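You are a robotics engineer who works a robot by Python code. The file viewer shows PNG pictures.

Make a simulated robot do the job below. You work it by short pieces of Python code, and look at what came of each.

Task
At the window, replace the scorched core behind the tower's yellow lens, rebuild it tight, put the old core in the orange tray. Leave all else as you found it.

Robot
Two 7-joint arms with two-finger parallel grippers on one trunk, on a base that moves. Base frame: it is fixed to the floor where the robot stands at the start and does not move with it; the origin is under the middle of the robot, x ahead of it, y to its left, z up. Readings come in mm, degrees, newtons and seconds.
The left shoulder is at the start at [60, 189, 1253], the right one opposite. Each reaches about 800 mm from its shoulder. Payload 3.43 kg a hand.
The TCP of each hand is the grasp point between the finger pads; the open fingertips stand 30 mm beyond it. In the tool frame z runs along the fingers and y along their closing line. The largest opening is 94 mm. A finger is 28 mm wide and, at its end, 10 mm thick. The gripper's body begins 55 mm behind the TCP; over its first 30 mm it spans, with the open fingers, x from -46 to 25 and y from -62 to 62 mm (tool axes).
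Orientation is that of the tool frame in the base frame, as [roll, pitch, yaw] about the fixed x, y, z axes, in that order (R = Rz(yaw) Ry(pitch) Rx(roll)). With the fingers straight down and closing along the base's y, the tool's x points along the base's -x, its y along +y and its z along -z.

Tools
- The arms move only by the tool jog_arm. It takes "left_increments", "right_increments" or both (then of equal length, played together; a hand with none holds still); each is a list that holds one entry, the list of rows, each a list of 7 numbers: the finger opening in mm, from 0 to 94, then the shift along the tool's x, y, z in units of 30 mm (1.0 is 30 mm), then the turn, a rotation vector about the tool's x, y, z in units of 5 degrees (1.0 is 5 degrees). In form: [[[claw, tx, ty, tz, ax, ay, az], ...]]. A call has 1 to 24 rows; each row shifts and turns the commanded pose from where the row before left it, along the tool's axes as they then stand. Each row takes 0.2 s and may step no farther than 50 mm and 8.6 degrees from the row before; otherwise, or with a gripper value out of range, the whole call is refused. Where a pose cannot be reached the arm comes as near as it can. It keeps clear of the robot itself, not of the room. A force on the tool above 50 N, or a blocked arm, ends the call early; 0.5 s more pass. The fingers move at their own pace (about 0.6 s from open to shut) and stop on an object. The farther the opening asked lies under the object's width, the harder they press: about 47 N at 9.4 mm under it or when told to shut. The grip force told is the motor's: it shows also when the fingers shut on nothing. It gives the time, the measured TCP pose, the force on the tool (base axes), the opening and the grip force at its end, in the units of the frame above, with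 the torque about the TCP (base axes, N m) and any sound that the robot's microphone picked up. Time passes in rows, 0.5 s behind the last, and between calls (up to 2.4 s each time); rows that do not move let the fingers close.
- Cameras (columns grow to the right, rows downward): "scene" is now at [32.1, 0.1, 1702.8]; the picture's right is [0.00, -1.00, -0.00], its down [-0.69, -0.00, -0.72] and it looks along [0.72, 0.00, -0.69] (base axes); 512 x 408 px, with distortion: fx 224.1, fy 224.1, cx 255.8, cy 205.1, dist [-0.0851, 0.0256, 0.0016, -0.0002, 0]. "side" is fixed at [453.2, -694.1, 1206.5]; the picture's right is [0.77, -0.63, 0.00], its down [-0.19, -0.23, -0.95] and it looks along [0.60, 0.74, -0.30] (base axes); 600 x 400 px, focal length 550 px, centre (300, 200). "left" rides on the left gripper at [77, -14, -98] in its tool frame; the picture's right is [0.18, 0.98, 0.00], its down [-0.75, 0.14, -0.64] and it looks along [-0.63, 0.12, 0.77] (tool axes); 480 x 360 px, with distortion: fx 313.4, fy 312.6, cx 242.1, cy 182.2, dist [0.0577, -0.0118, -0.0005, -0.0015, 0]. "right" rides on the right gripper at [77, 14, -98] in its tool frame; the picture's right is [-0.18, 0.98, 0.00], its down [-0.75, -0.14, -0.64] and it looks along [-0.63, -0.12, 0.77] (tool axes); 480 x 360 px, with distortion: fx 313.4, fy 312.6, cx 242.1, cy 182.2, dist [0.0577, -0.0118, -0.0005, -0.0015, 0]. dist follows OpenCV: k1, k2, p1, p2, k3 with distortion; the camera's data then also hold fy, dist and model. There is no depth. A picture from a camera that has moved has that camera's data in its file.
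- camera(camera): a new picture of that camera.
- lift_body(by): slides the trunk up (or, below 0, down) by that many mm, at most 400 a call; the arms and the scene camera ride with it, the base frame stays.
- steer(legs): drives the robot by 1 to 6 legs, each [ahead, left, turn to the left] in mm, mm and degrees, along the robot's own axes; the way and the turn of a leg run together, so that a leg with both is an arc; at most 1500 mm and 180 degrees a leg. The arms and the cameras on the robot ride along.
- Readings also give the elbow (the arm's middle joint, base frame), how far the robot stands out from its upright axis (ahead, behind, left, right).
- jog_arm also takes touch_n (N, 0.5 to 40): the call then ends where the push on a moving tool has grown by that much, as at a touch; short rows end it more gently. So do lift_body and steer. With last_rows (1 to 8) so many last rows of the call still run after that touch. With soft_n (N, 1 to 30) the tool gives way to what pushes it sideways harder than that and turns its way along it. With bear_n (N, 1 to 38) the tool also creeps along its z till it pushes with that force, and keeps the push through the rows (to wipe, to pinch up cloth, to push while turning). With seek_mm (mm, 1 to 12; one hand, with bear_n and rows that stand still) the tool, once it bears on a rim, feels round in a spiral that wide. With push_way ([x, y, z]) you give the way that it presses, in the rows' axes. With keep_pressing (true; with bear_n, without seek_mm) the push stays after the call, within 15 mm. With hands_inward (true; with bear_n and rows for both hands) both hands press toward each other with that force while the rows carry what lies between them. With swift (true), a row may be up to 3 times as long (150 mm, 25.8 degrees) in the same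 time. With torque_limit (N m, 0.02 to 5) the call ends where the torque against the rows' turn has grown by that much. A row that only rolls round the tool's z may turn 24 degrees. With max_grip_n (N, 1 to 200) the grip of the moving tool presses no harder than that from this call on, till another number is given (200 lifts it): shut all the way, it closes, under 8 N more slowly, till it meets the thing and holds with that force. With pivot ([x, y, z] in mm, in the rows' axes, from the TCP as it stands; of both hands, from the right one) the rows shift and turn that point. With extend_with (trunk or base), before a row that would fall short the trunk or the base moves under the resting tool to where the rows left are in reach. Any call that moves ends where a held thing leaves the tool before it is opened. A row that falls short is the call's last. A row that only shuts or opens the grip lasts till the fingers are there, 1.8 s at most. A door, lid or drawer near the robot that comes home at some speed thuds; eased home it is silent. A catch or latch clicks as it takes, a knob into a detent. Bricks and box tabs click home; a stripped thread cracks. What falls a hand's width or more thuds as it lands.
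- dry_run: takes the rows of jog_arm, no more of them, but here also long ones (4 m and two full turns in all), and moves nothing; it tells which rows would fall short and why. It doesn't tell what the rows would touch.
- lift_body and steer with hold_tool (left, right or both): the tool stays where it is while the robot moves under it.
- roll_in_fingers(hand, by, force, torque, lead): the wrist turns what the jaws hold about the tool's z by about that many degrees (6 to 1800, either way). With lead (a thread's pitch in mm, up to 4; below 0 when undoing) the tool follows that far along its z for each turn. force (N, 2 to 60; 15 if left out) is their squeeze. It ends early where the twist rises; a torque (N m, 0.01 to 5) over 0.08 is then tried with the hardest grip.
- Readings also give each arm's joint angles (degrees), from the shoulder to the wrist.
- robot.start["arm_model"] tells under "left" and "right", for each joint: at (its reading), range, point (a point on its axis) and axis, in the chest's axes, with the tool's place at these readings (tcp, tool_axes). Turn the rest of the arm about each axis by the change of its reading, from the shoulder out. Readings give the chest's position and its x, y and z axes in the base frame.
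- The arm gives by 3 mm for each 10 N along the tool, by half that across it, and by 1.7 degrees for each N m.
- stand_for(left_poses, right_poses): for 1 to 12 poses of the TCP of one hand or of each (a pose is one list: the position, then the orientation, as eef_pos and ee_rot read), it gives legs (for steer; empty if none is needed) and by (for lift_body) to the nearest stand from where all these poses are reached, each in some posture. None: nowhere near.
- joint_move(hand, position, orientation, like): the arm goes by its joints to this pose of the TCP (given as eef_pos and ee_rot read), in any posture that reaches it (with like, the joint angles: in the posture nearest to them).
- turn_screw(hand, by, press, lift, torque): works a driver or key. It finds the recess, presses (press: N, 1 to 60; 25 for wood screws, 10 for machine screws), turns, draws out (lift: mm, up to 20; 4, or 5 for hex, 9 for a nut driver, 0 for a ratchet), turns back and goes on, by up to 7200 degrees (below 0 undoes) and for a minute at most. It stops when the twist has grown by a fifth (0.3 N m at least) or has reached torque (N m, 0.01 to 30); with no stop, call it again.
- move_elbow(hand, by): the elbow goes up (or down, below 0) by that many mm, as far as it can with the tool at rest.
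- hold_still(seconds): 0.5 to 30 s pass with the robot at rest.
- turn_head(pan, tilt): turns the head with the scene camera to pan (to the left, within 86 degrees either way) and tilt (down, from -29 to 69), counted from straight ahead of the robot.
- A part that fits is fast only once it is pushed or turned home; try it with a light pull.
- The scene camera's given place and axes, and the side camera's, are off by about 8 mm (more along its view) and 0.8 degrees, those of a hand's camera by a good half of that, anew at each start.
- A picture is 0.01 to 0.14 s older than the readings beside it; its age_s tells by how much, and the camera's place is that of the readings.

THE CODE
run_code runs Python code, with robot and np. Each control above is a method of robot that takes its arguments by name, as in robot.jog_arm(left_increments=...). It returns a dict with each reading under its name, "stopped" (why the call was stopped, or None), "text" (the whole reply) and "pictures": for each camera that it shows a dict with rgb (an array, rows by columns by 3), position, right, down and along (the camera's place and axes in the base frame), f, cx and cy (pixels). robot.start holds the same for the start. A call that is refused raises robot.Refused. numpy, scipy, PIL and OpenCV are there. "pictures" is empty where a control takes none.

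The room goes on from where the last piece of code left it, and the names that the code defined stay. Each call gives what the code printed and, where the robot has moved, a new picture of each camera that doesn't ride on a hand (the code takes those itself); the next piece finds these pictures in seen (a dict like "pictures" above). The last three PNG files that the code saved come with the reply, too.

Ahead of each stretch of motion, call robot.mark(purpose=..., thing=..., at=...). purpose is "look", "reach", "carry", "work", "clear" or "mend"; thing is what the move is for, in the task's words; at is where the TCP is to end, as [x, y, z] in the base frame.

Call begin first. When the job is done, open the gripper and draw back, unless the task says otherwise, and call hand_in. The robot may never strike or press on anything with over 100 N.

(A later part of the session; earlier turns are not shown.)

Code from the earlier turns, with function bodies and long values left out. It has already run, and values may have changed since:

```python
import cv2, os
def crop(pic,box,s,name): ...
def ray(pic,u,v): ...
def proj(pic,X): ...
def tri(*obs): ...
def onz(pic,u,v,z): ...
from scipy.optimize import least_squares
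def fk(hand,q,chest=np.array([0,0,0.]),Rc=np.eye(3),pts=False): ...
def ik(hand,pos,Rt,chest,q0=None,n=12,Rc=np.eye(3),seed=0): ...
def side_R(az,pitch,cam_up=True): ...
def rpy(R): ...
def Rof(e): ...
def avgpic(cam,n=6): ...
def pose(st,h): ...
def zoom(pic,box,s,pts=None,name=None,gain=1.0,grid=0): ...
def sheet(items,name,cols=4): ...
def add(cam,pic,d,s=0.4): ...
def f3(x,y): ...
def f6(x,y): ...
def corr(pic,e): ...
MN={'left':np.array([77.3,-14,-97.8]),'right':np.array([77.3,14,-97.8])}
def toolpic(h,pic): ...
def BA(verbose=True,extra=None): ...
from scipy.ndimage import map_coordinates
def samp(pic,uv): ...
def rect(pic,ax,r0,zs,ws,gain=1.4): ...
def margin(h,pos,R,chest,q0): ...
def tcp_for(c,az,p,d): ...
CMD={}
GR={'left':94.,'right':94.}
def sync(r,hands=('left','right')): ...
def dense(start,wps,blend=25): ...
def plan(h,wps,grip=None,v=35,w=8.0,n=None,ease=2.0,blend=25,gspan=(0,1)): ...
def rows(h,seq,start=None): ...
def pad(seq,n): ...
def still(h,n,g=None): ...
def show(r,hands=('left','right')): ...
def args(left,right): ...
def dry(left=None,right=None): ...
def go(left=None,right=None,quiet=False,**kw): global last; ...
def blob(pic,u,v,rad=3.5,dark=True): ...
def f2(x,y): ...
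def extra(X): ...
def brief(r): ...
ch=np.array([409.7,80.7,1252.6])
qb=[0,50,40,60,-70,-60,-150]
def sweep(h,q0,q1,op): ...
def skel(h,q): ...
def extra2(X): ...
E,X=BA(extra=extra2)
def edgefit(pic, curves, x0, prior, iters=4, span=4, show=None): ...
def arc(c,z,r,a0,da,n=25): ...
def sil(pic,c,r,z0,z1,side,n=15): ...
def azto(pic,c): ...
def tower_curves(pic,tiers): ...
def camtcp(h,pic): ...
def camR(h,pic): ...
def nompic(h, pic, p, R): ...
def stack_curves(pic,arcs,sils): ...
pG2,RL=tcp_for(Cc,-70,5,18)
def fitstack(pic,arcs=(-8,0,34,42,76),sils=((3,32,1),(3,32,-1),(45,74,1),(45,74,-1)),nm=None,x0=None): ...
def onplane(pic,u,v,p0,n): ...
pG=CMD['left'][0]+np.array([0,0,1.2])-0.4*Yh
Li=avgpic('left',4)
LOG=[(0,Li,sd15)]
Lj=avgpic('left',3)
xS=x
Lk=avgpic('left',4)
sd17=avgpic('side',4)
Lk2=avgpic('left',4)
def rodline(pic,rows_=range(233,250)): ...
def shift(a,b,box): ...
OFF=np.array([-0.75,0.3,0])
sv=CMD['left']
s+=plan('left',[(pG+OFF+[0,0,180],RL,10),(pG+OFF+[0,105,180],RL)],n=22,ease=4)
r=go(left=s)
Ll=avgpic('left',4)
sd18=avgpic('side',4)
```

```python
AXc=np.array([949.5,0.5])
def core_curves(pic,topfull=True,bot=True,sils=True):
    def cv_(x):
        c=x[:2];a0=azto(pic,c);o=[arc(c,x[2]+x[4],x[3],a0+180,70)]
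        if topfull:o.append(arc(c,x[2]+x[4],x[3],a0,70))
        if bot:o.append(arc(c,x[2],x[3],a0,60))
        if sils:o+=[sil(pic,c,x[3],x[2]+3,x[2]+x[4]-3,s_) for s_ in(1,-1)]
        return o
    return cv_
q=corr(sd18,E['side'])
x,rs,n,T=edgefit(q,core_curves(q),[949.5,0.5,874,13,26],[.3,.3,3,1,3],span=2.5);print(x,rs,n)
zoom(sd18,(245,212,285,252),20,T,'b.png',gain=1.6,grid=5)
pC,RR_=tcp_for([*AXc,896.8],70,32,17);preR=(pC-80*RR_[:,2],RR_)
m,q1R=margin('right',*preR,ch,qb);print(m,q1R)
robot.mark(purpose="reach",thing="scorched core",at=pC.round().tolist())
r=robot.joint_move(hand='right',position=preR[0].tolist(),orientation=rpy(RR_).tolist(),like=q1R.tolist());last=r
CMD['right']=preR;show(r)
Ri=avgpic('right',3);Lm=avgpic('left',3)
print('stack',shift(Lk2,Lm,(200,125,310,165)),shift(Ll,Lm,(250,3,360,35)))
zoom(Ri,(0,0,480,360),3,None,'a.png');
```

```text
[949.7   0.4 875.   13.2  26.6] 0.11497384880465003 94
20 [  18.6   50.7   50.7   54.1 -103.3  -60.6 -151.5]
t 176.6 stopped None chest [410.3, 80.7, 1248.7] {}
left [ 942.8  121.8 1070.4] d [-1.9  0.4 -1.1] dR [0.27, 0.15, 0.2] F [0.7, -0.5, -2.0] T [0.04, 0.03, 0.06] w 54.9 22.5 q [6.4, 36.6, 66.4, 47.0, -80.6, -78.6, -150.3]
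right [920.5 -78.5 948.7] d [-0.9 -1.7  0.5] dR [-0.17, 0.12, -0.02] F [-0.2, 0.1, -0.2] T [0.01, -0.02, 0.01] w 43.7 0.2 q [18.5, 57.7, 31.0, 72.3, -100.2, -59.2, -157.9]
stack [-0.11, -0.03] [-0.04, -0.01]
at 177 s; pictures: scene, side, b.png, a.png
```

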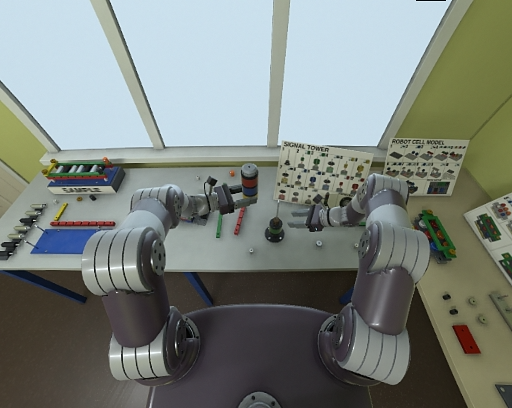

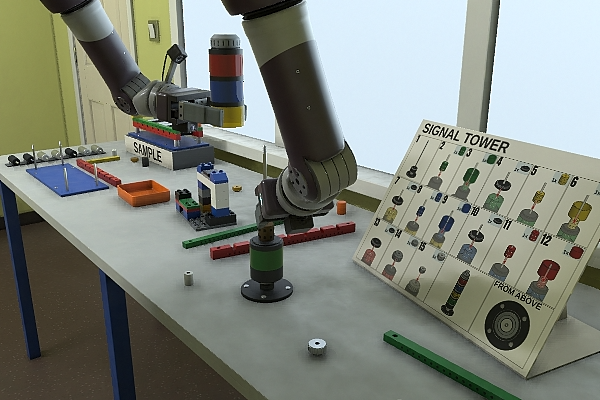

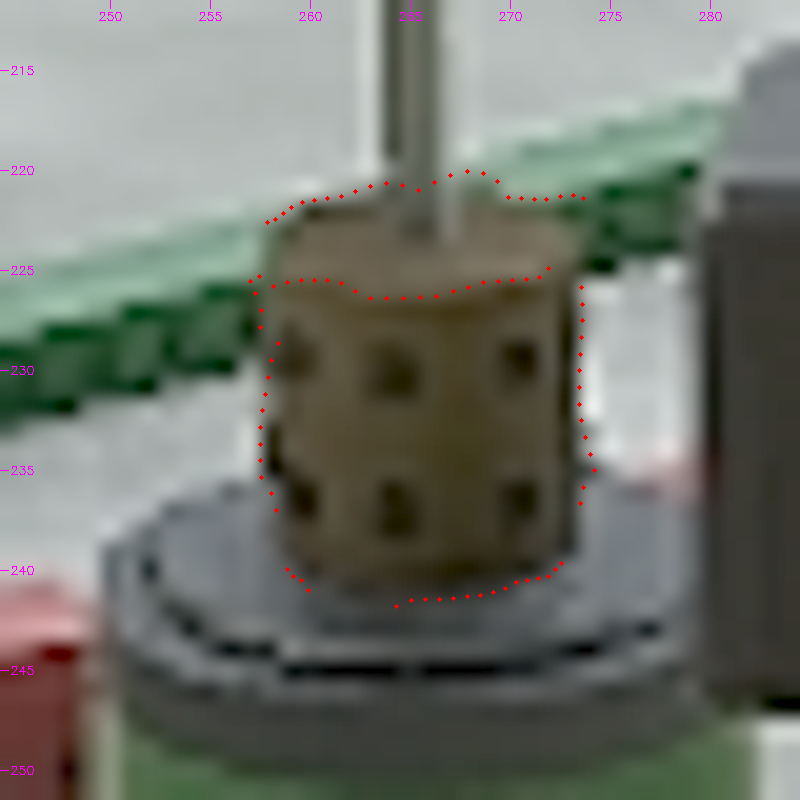

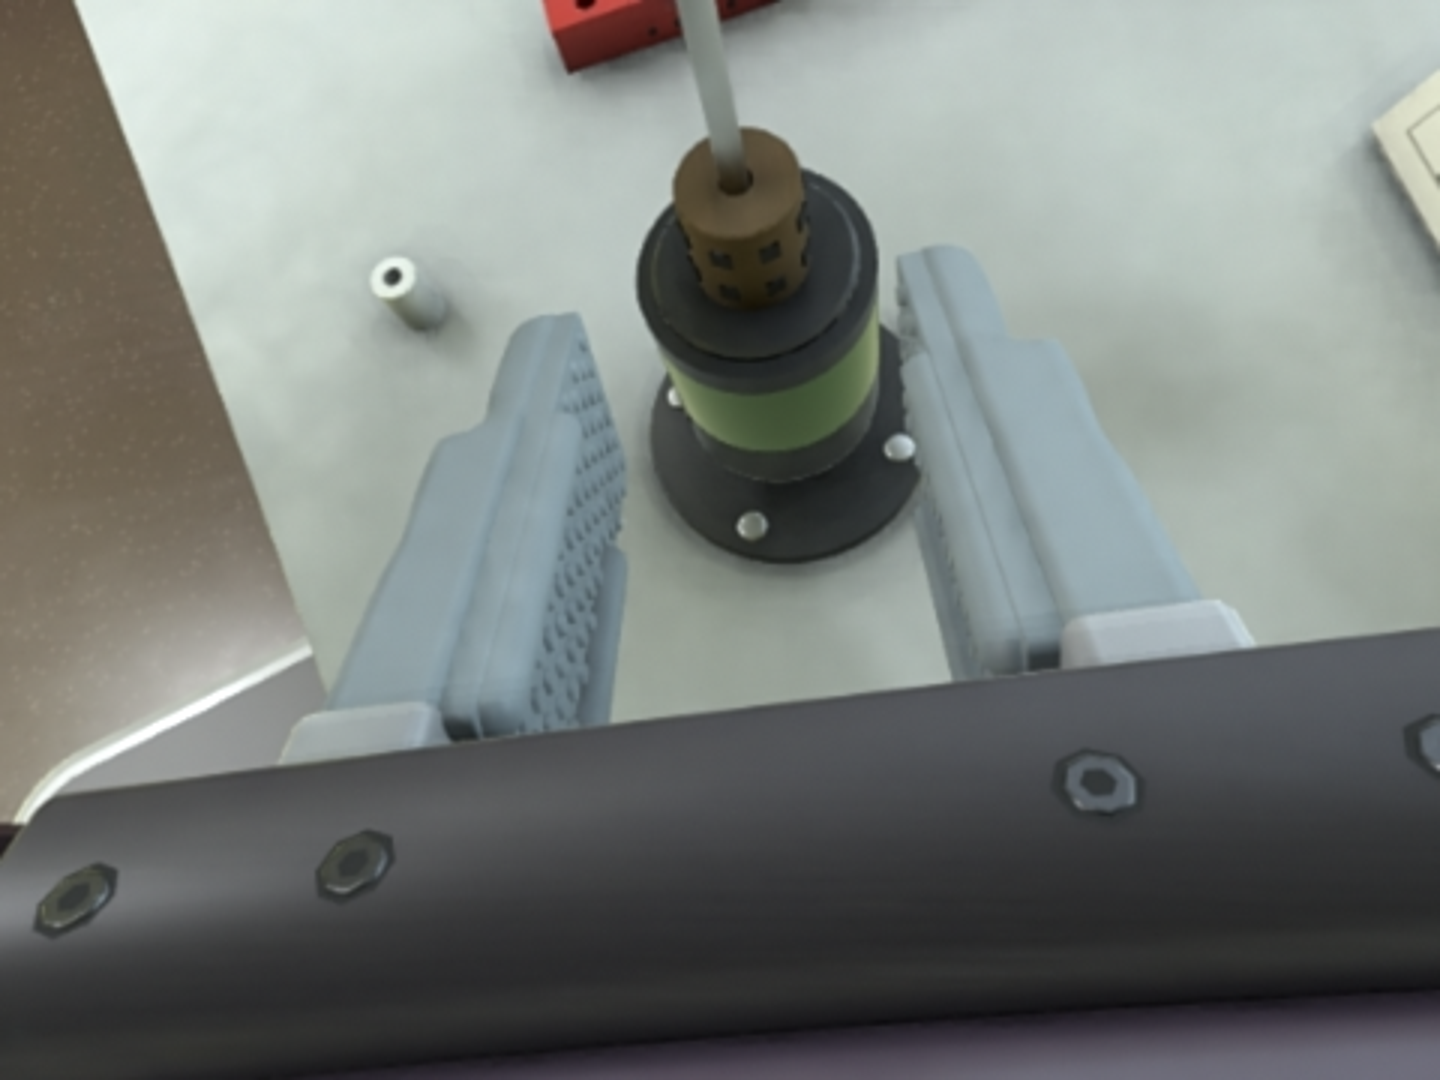

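```python
def axes(R):
    a=R[:,2].copy();a[2]=0;a/=np.linalg.norm(a);return a,R[:,1]
def fitcore(pic,R,guess,extra_=None,nm=None,zsig=3,parts='full',span=5,box=None):
    q=nompic('right',pic,np.zeros(3),R)
    def cv_(x):
        c=x[:2];a0=azto(q,c)
        if parts=='full':
            o=[arc(c,x[2],x[3],a0+180,170,40),arc(c,x[2]-26,x[3],a0,55)]
        elif parts=='top':
            o=[arc(c,x[2],x[3],a0,42),arc(c,x[2],x[3],a0+180,42)]
        elif parts=='tophole':
            o=[arc(c,x[2],x[3],a0,42),arc(c,x[2],x[3],a0+180,42),arc(c,x[2],3.3,0,175,30)]
        if extra_: o+=extra_(q,c,x[2],a0)
        return o
    x,rs,n,T=edgefit(q,cv_,[*guess,13],[4,4,zsig,.15],span=span,iters=6)
    a,y=axes(R);v=np.array([x[0],x[1],0])
    print('ahead %.2f lateral %.2f top %.2f r %.2f'%(v@a,v@y,x[2],x[3]),round(rs,2),n)
    if nm:
        u,v=proj(q,x[:3])[0];u,v=int(u),int(v);zoom(pic,box or (u-60,max(v-45,0),u+60,max(v-45,0)+130),8,T,nm)
    return x
g=np.array([*AXc,901])-CMD['right'][0]
x=fitcore(Ri,RR_,g,extra_=lambda q,c,z,a0:[arc(c,z-29.7,27.9,a0+180,30),arc(c,z-37.7,27.9,a0,55),arc(c,z-71.7,27.9,a0,55)],nm='a.png',zsig=1.5);print(x[:3]-g)
```

```text
ahead 84.38 lateral -0.83 top -46.78 r 12.97 0.11 110
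[-0.1  2.3  0.4]
at 177 s; pictures: a.png
```

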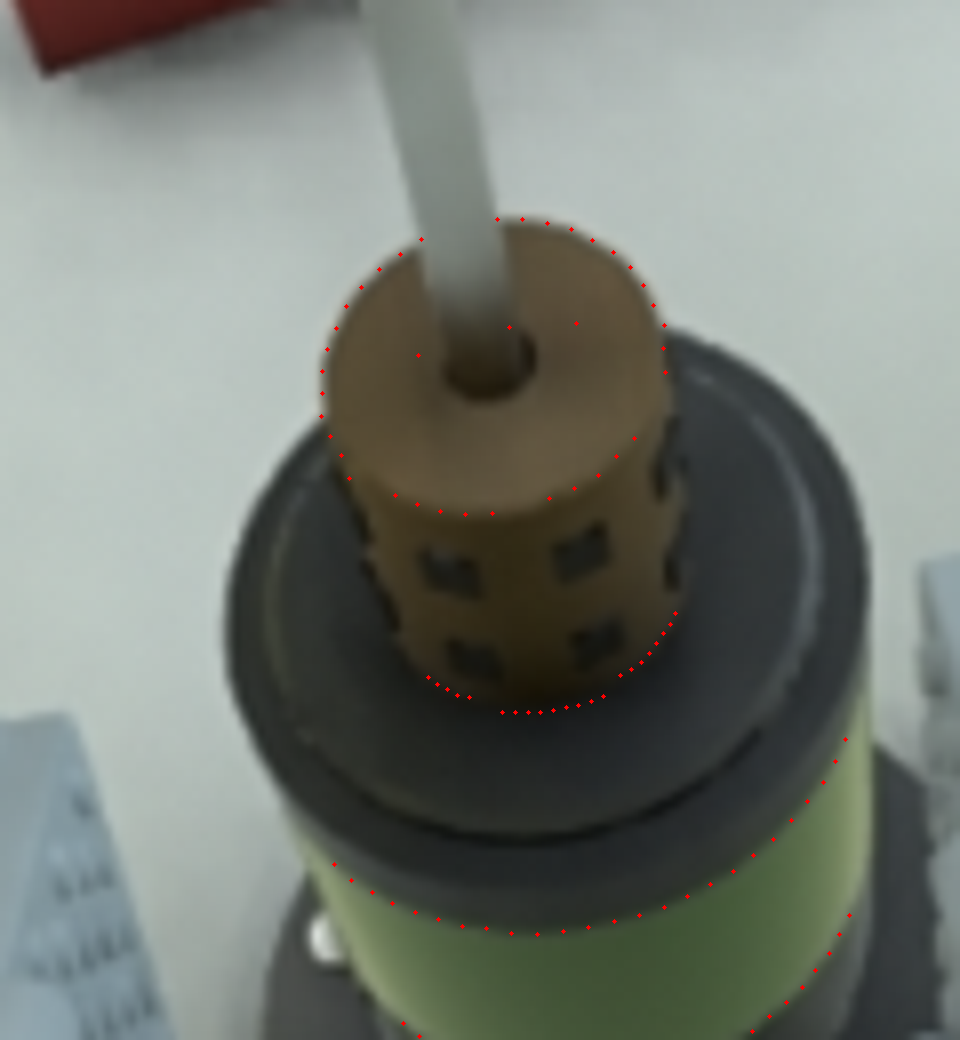

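```python
CT=17*RR_[:,2]+[0,0,3.5]   # wanted core top relative to TCP
pC=CMD['right'][0]+x[:3]-CT
r=go(right=plan('right',[(pC,RR_)],grip=40,v=20,ease=2.5))
Rj=avgpic('right',3);sd19=avgpic('side',3)
x=fitcore(Rj,RR_,CT,nm='a.png',zsig=1);print(x[:3]-CT)
zoom(sd19,(225,190,305,270),12,None,'b.png',gain=1.6,grid=5);
```

```text
t 178.2 stopped None chest [410.6, 81.0, 1248.7] {}
right [944.1 -10.7 906.3] d [-0.4  0.1 -0.6] dR [-0.11, 0.27, 0.04] F [-0.1, -0.6, 0.5] T [0.02, -0.03, -0.04] w 39.8 0.1 q [8.9, 66.3, 30.1, 64.2, -91.8, -56.2, -156.8]
ahead 9.57 lateral 2.33 top 3.14 r 11.70 0.19 55
[ 0.5 -5.4  8.6]
at 178 s; pictures: scene, side, a.png, b.png
```

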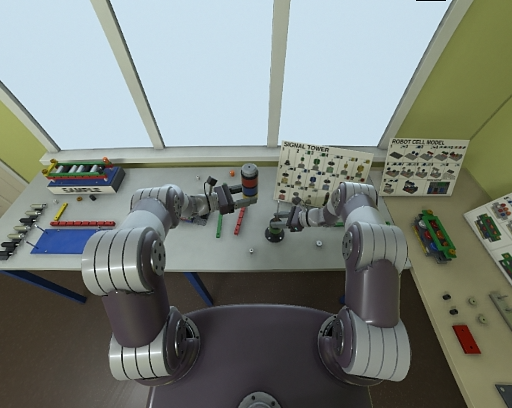

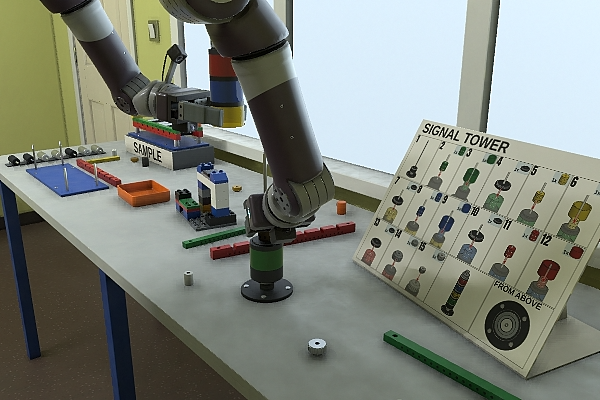

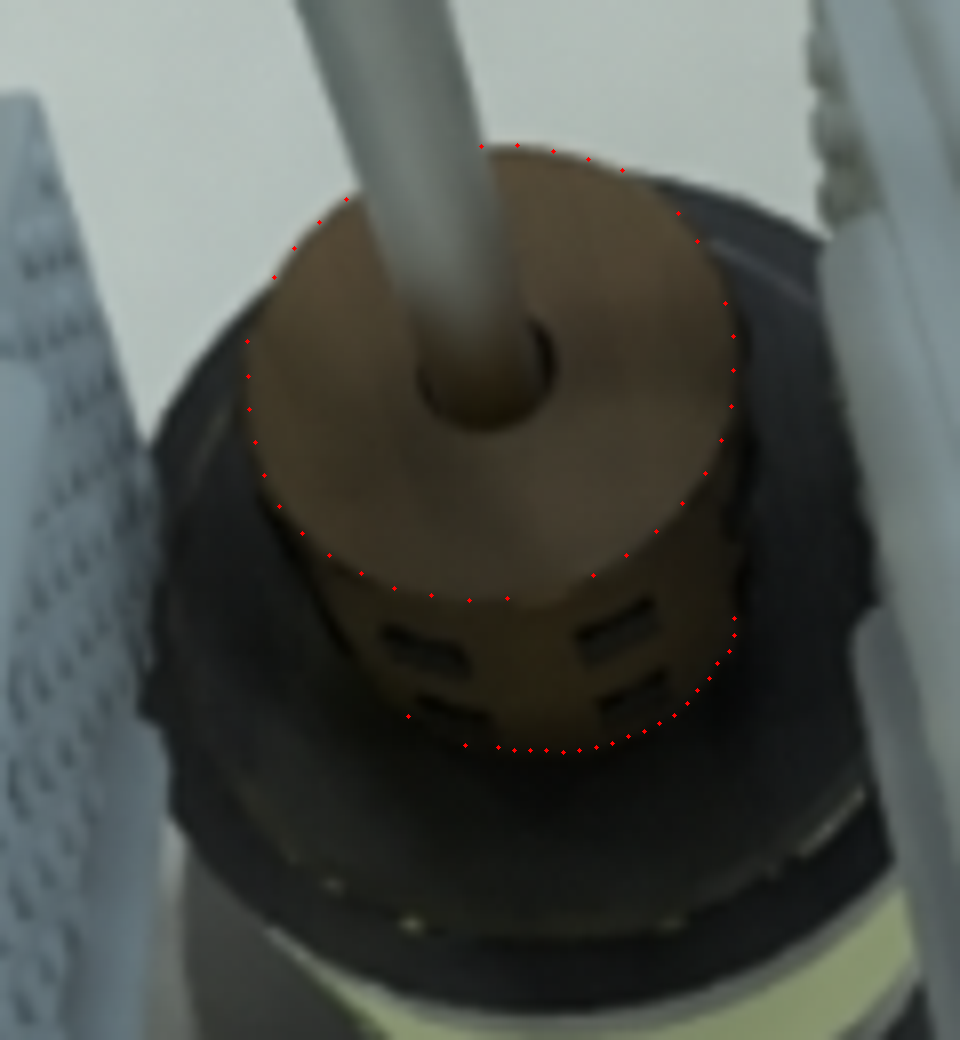

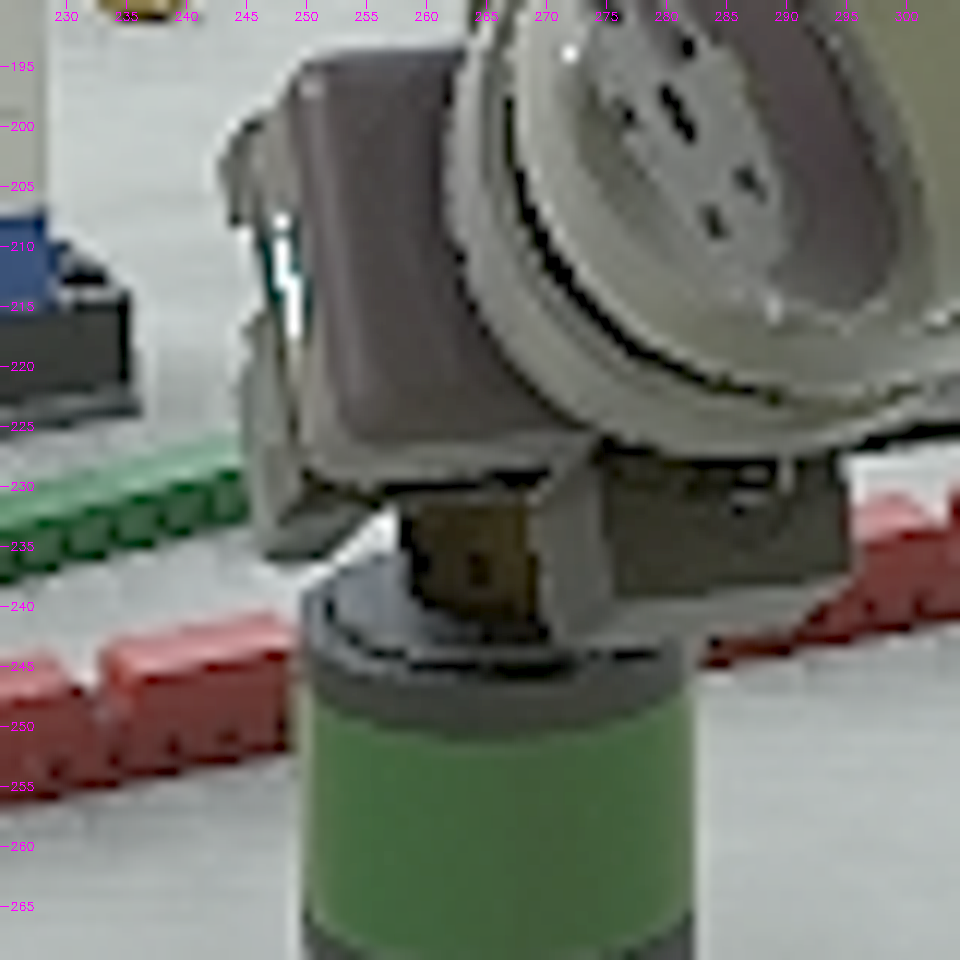

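```python
def fittop(pic,R,guess,h='right',rad=13,zsig=1.0,rsig=.1,arcs=((0,170),),nm=None,span=5,hole=None):
    q=nompic(h,pic,np.zeros(3),R)
    def cv_(x):
        c=x[:2];a0=azto(q,c);o=[arc(c,x[2],x[3],a0+a,da,max(8,int(da/4))) for a,da in arcs]
        if hole:o.append(arc(c,x[2],hole,0,175,40))
        return o
    x,rs,n,T=edgefit(q,cv_,[*guess,rad],[4,4,zsig,rsig],span=span,iters=6)
    a,y=axes(R);v=np.array([x[0],x[1],0]);uv=proj(q,x[:3])[0]
    print('ahead %.2f lateral %.2f top %.2f r %.2f'%(v@a,v@y,x[2],x[3]),round(rs,2),n,np.round(uv,2).tolist())
    if nm:
        u,v=int(uv[0]),int(uv[1]);zoom(pic,(u-60,max(v-55,0),u+60,max(v-55,0)+130),8,T,nm)
    return x
x=fittop(Rj,RR_,CT,zsig=.05,rsig=1);print(CT@axes(RR_)[0],CT[2])
x=fittop(Rj,RR_,CT,zsig=3,rsig=.01)
```

```text
ahead 13.72 lateral 1.67 top -5.51 r 12.64 0.16 38 [253.29, 137.52]
14.41681763465924 -5.508627491964484
ahead 15.32 lateral 1.44 top -8.83 r 13.00 0.16 38 [253.29, 137.52]
at 178 s; pictures: none, as the robot has not moved
```

```python
Ar,Yr=axes(RR_)
pC=CMD['right'][0]+1.55*Yr
r=go(right=[(pC,RR_,33)]+[(pC,RR_,15)]*7,max_grip_n=18)
Rk=avgpic('right',4)
xo=fittop(Rk,RR_,CT,zsig=.05,rsig=1,arcs=((0,50),(180,50)),nm='a.png');print(np.array(r['right_mean force'])@np.c_[Ar,Yr])
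```

```text
t 180.7 stopped None chest [410.6, 81.0, 1248.7] {'left_mean force': [0.03, 0.03, -1.93], 'right_mean force': [0.08, 0.19, -0.19]}
right [945.7 -13.1 907.3] d [-0.3 -1.8  0.4] dR [-0.15, 0.17, 0.07] F [0.2, 0.2, 0.0] T [0.01, 0.02, 0.01] w 25.0 17.8 q [9.0, 66.7, 29.8, 63.8, -92.0, -56.3, -156.6]
ahead 13.98 lateral 0.05 top -5.51 r 12.63 0.08 17 [249.31, 137.56]
[0.2 0. ]
at 181 s; pictures: scene, side, a.png
```

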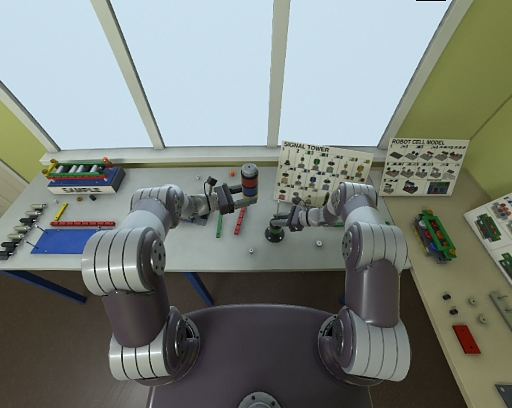

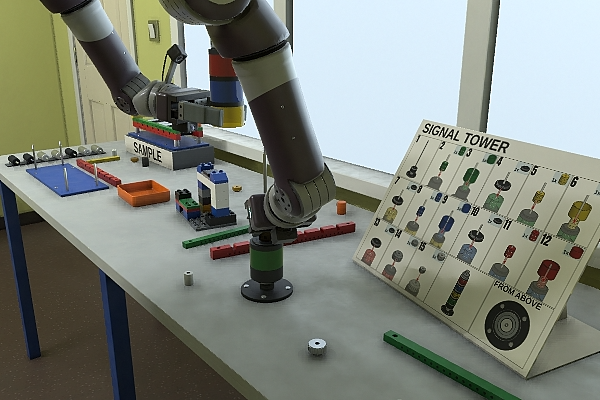

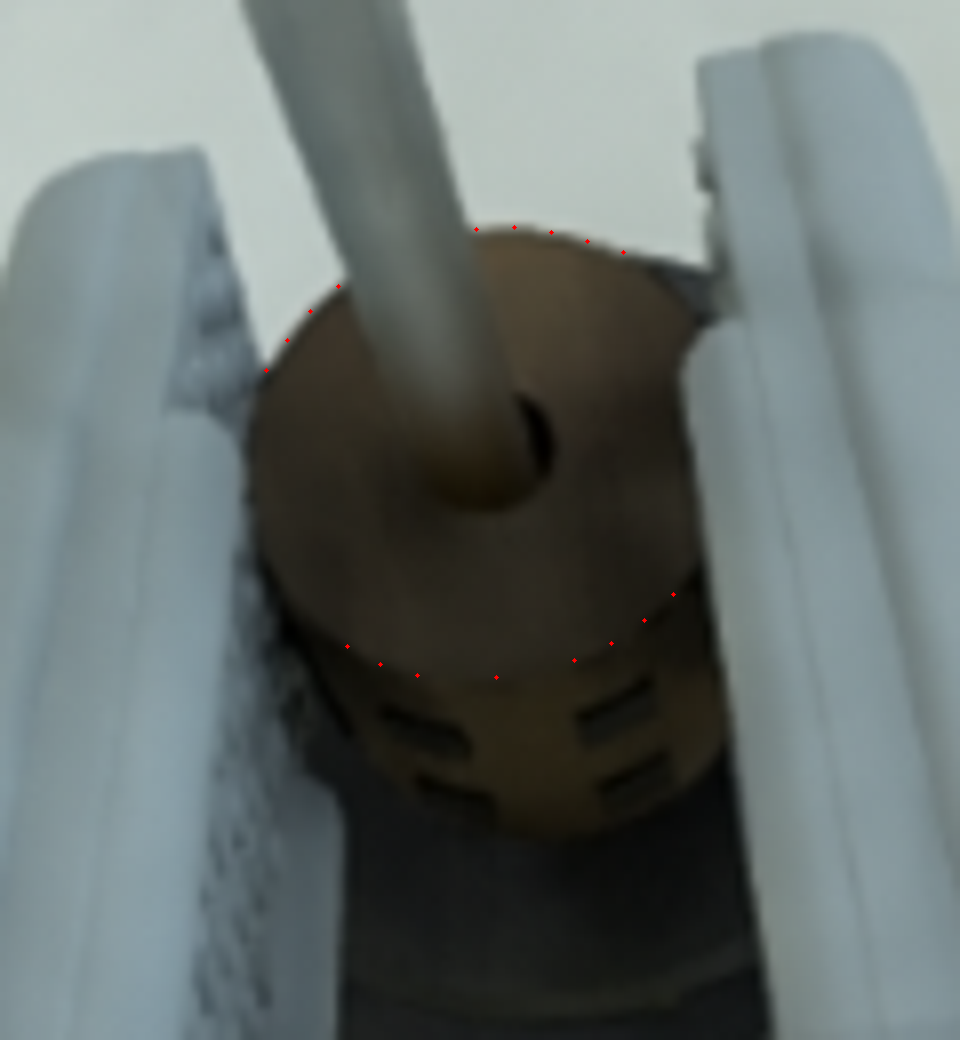

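```python
robot.mark(purpose="carry",thing="scorched core",at=[865,-60,815])
pC=CMD['right'][0].copy();OR=-0.3*Yr
s=plan('right',[(pC+OR+[0,0,4],RR_,1),(pC+OR+[0,0,131],RR_)],n=24,ease=1.5);dry(right=s)
r=go(right=s,touch_n=10)
Rl=avgpic('right',4);sd20=avgpic('side',3)
x=fittop(Rl,RR_,xo[:3],zsig=.05,rsig=1,arcs=((0,50),(180,50)),nm='a.png')
zoom(sd20,(215,90,315,270),5,None,'b.png',gain=1.4,grid=10);
```

```text
0 24 every row is in reach
t 186.5 stopped None chest [410.5, 81.1, 1248.7] {}
right [ 946.2  -11.2 1037. ] d [ 0.5 -0.  -0.9] dR [-0.15, 0.17, 0.07] F [0.1, -0.7, -0.5] T [-0.02, 0.03, -0.03] w 25.0 17.3 q [8.9, 43.6, 30.5, 79.6, -96.3, -56.7, -148.7]
ahead 14.03 lateral 0.06 top -5.51 r 12.66 0.09 22 [249.33, 137.44]
at 187 s; pictures: scene, side, a.png, b.png
```

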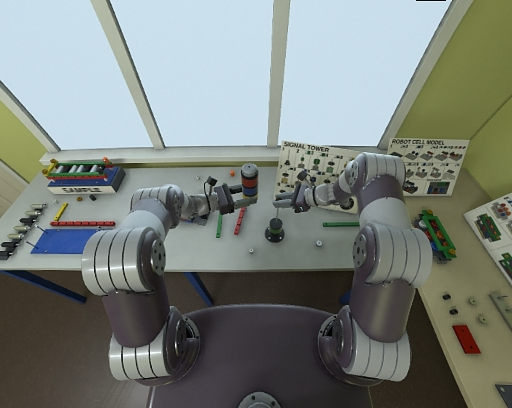

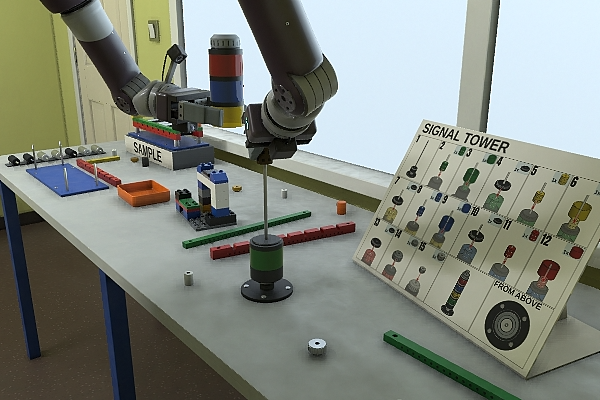

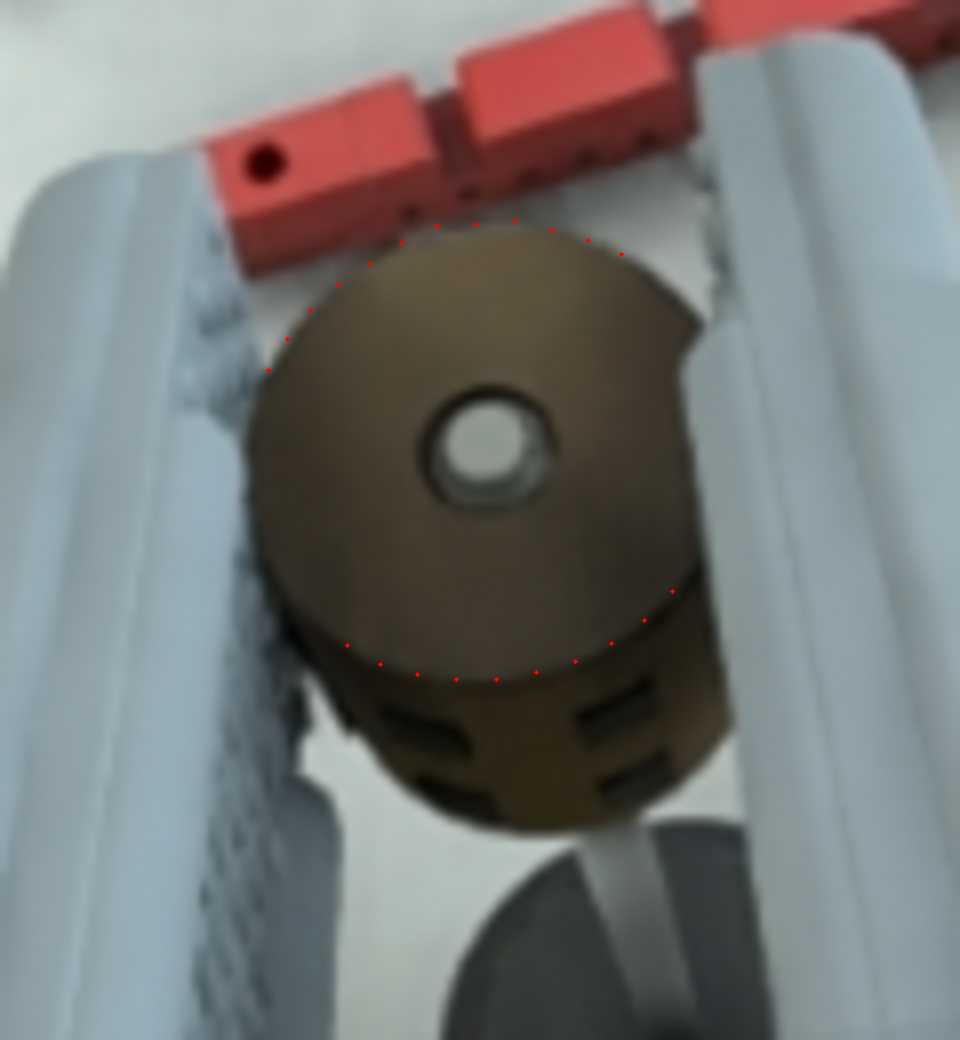

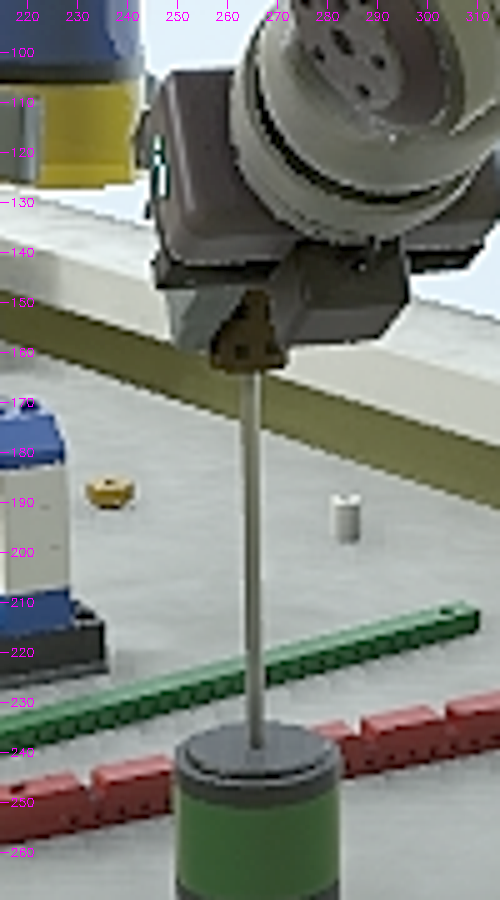

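```python
pT=pC+OR;Rref=Rl;print(pC,pT)
PARK=np.array([858.,-52.]);pP=np.array([*(PARK-14*Ar[:2]),821.])
s=plan('right',[(pT+[0,0,150],RR_,1)],n=4,ease=0.01)[:0]
s=[(pT+[0,0,z],RR_,15) for z in (134,140,147,154,161,168)]
sv=CMD['right'];CMD['right']=(s[-1][0],RR_)
s2=plan('right',[(pT+[0,0,180],RR_,5),([pP[0]+10,pP[1],1065],RR_,45),(pP,RR_)],v=32,ease=2.5);CMD['right']=sv
s+=s2;print(np.array([x[0] for x in s]).T);dry(right=s)
```

```text
[946.  -11.3 906.9] [945.7 -11.2 906.9]
[[ 945.7  945.7  945.7  945.7  945.7  945.7  945.7  934.3  910.1  886.4  868.2  861.5  860.2  859.   857.8  856.6  855.4  854.2  853.5  853.2]
 [ -11.2  -11.2  -11.2  -11.2  -11.2  -11.2  -11.2  -18.7  -34.5  -49.9  -61.5  -65.1  -65.2  -65.2  -65.2  -65.2  -65.2  -65.2  -65.2  -65.2]
 [1040.9 1046.9 1053.9 1060.9 1067.9 1074.9 1080.8 1083.9 1077.5 1069.3 1049.8 1021.6  992.1  962.6  933.1  903.6  874.1  844.6  826.9  821. ]]
0 20 every row is in reach
at 187 s; pictures: scene, side
```

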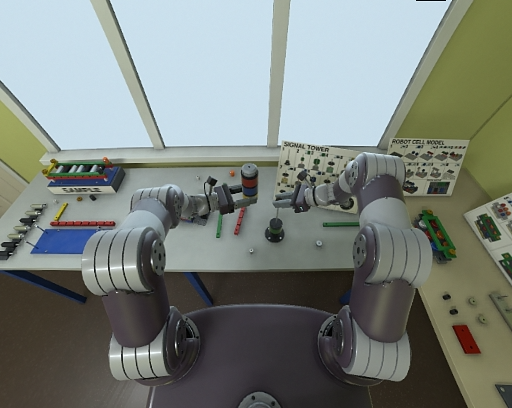

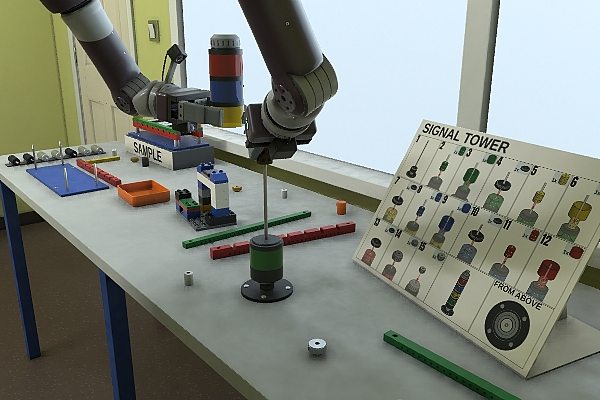

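```python
s=[(pT+[0,0,z],RR_,15) for z in (134,140,147,154,161,168)]
sv=CMD['right'];CMD['right']=(s[-1][0],RR_)
s2=plan('right',[(pT+[0,0,181],RR_,5),([pP[0]+10,pP[1],1072],RR_,45),(pP,RR_)],n=18,ease=3.5);CMD['right']=sv
r=go(right=s+s2)
r=go(right=plan('right',[(pP-[0,0,10],RR_)],n=6,ease=0.01),touch_n=2.5)
Rm=avgpic('right',3);Ln=avgpic('left',3);sd21=avgpic('side',2)
x=fittop(Rm,RR_,xo[:3],zsig=.05,rsig=1,arcs=((0,50),(180,50)),nm='a.png')
print('stack',shift(Ll,Ln,(200,125,310,165)),shift(Ll,Ln,(250,3,360,35)), Rm['position']-RR_@MN['right'])
```

```text
t 191.7 stopped None chest [410.3, 80.7, 1248.7] {}
right [852.2 -67.2 821.8] d [-1.  -2.   0.8] dR [-0.17, 0.12, -0.02] F [-0.2, -0.1, 0.9] T [0.0, -0.02, 0.0] w 25.0 17.0 q [20.5, 74.1, 39.8, 59.9, -94.4, -58.1, -172.8]
t 193.2 stopped None chest [410.3, 80.8, 1248.7] {}
right [852.9 -67.3 811.4] d [-0.3 -2.1  0.4] dR [-0.06, 0.13, 0.07] F [0.2, -0.1, 0.9] T [0.02, -0.03, 0.03] w 25.0 17.5 q [20.3, 76.6, 39.0, 57.9, -94.5, -58.2, -172.4]
ahead 13.99 lateral 0.03 top -5.51 r 12.62 0.09 22 [249.27, 137.55]
stack [0.04, -0.11] [0.32, -0.1] [854.  -65.7 812. ]
at 193 s; pictures: scene, side, a.png
```

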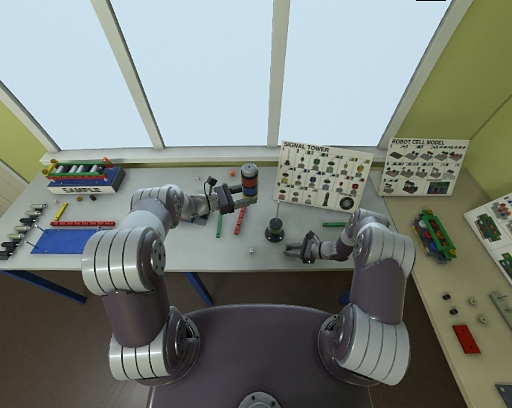

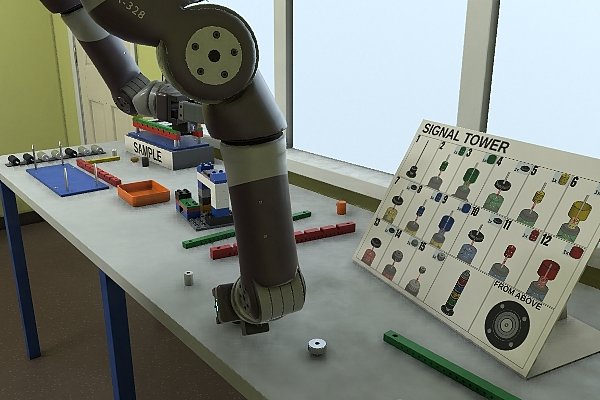

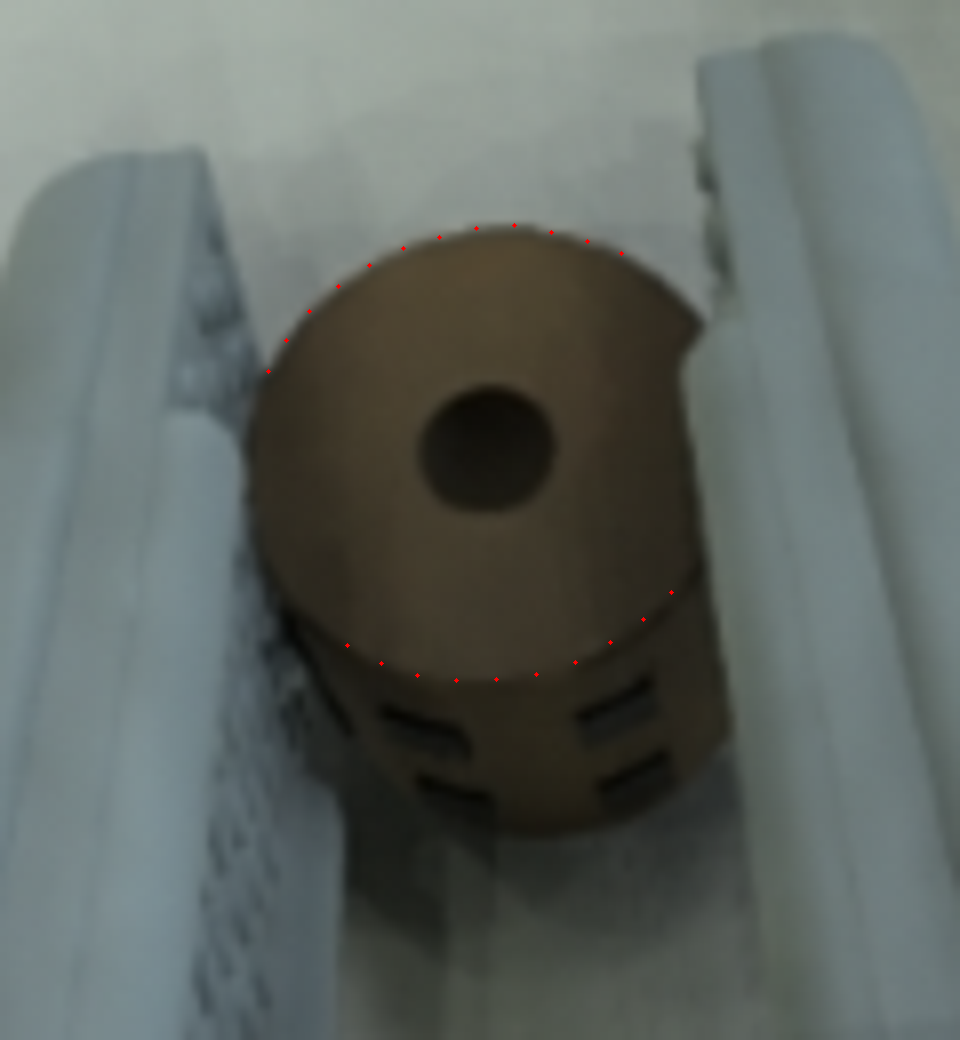

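```python
p0=CMD['right'][0].copy()
r=go(right=plan('right',[(p0-[0,0,4],RR_)],n=4,ease=0.01)+[(p0-[0,0,4],RR_,15)]*2,touch_n=2.5)
Rm2=avgpic('right',3);print(Rm2['position']-RR_@MN['right'])
x=fittop(Rm2,RR_,xo[:3],zsig=.05,rsig=1,arcs=((0,50),(180,50)),nm='a.png')
```

```text
t 194.2 stopped stopped in row 2 (right hand): the force on the tool changed by as much as was asked; the commanded pose now lies on the row's line, as far along as the tool got chest [410.3, 80.8, 1248.6] {}
right [852.6 -67.5 811.4] d [-0.6 -2.3  4.4] dR [-0.15, 0.17, 0.07] F [-1.1, -0.4, 0.0] T [0.04, 0.02, 0.0] w 25.0 17.1 q [20.3, 76.5, 39.1, 58.0, -94.5, -58.1, -172.4]
STOPPED stopped in row 2 (right hand): the force on the tool changed by as much as was asked; the commanded pose now lies on the row's line, as far along as the tool got
[853.9 -65.9 812. ]
ahead 13.99 lateral 0.03 top -5.51 r 12.62 0.09 22 [249.26, 137.56]
at 194 s; pictures: scene, side, a.png
```

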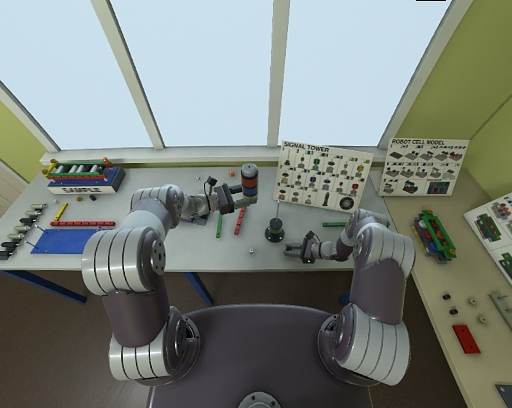

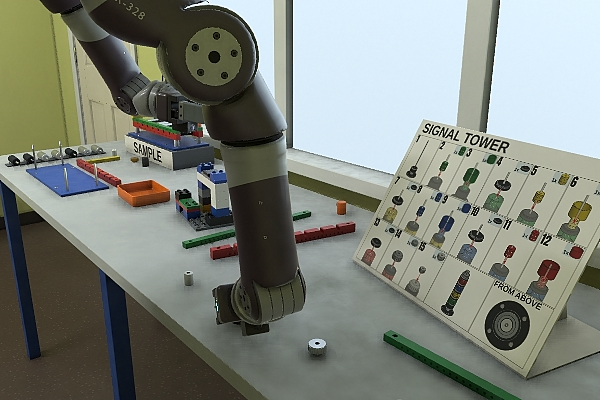

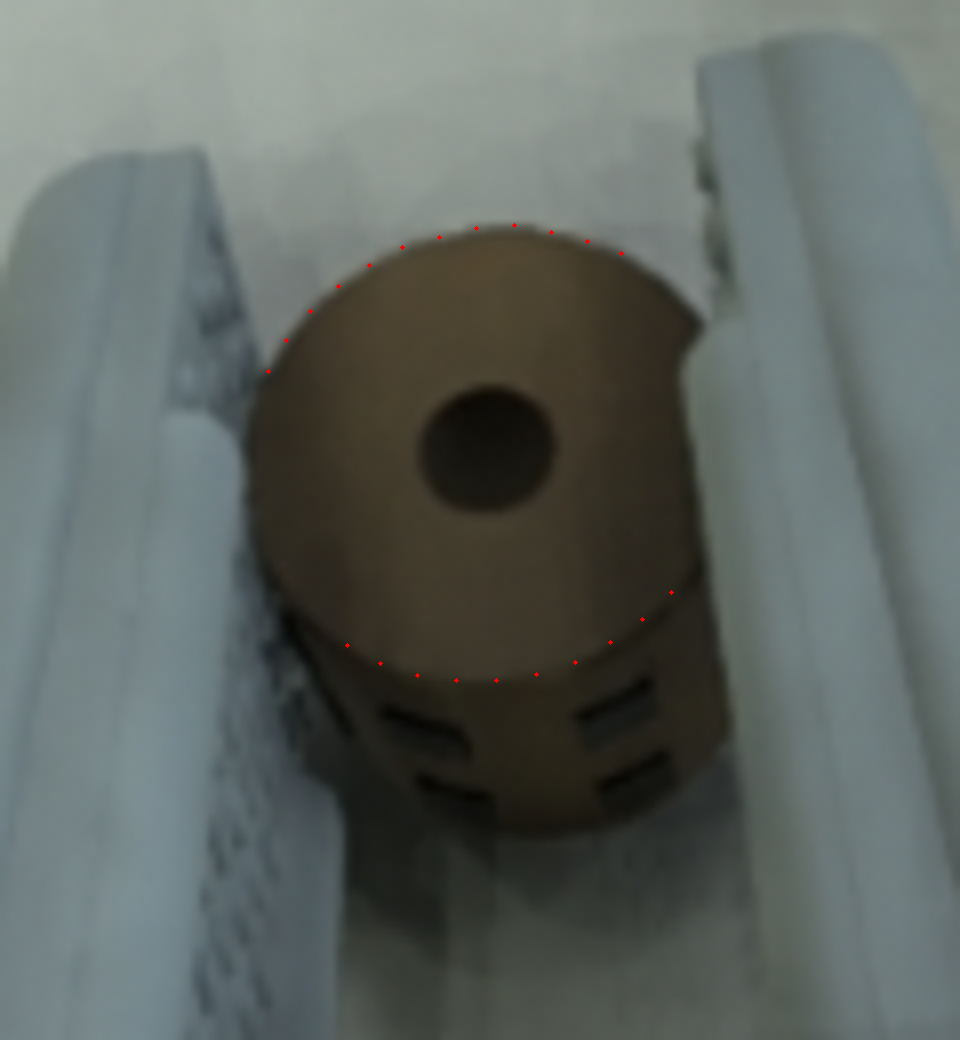

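```python
CMD['right']=(np.array([853.2,-65.2,811.3]),RR_);ZT=811.3;OLD=np.array([853.2,-66.0])+14*Ar[:2]
robot.mark(purpose="reach",thing="new yellow core",at=[889,-440,811])
RS=side_R(10,32);As,Ys=axes(RS)
pS=np.array([903.4,-437.2,ZT])-14*As
p0=CMD['right'][0]
s=still('right',2,44);GR['right']=44
s+=plan('right',[(p0-25*Ar+[0,0,45],RR_,25),([845,-330,880],side_R(30,32),50),(pS-55*RS[:,2]+[0,0,8],RS)],v=32,w=6,ease=2.5);GR['right']=15
print(np.array([x[0] for x in s]).T);dry(right=s)
```

```text
[[ 853.2  853.2  852.2  849.2  845.2  844.7  844.7  844.8  844.8  844.9  844.9  844.9  844.8  844.6  844.3  843.9  843.7  843.7]
 [ -65.2  -65.2  -68.   -76.2  -95.9 -125.4 -155.5 -185.6 -215.6 -245.7 -275.8 -305.9 -336.1 -365.9 -395.2 -424.4 -441.9 -447.7]
 [ 811.3  811.3  816.6  832.4  854.2  859.9  862.9  865.8  868.8  871.7  874.7  876.4  874.9  870.1  862.5  854.7  850.   848.4]]
0 18 every row is in reach
at 194 s; pictures: scene, side
```

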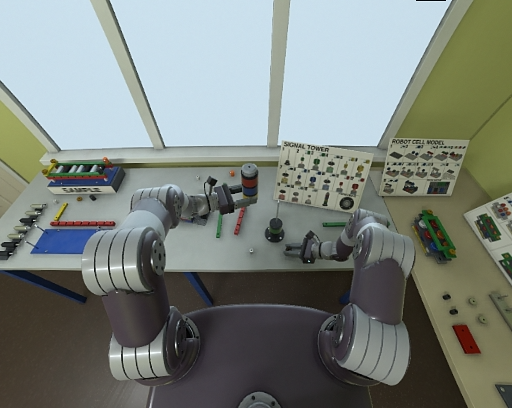

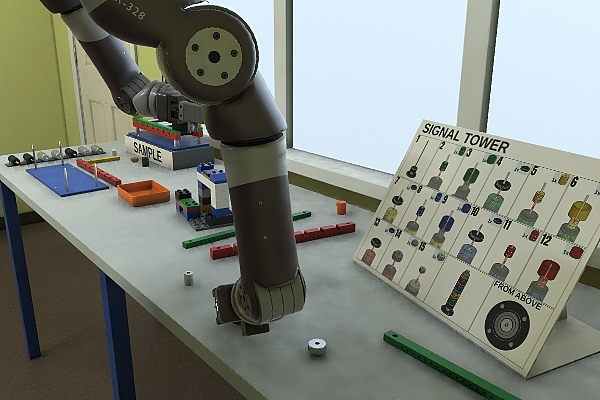

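```python
r=go(right=s)
Rn_=avgpic('right',4);Lo=avgpic('left',3)
print('stack',shift(Ll,Lo,(200,125,310,165)),shift(Ll,Lo,(250,3,360,35)))
g=np.array([903.4,-437.2,ZT-5.5])-CMD['right'][0]
x=fittop(Rn_,RS,g,rad=12.65,zsig=.3,rsig=.3,nm='a.png',span=6);print(x[:3]-g)
zoom(Rn_,(0,0,480,360),2,None,'b.png');
```

```text
t 199.0 stopped None chest [409.9, 78.1, 1250.3] {}
right [ 843.6 -448.   848.6] d [-0.1 -0.3  0.2] dR [0.16, 0.03, -0.05] F [-0.2, -0.6, 0.4] T [-0.03, 0.03, 0.02] w 43.8 0.1 q [60.9, 77.0, 34.4, 47.0, -85.6, -53.5, -154.2]
stack [0.06, -0.11] [0.29, -0.12]
ahead 63.28 lateral 0.50 top -42.63 r 12.81 0.16 41 [249.75, 86.48]
[ 2.7 -0.   0. ]
at 199 s; pictures: scene, side, a.png, b.png
```

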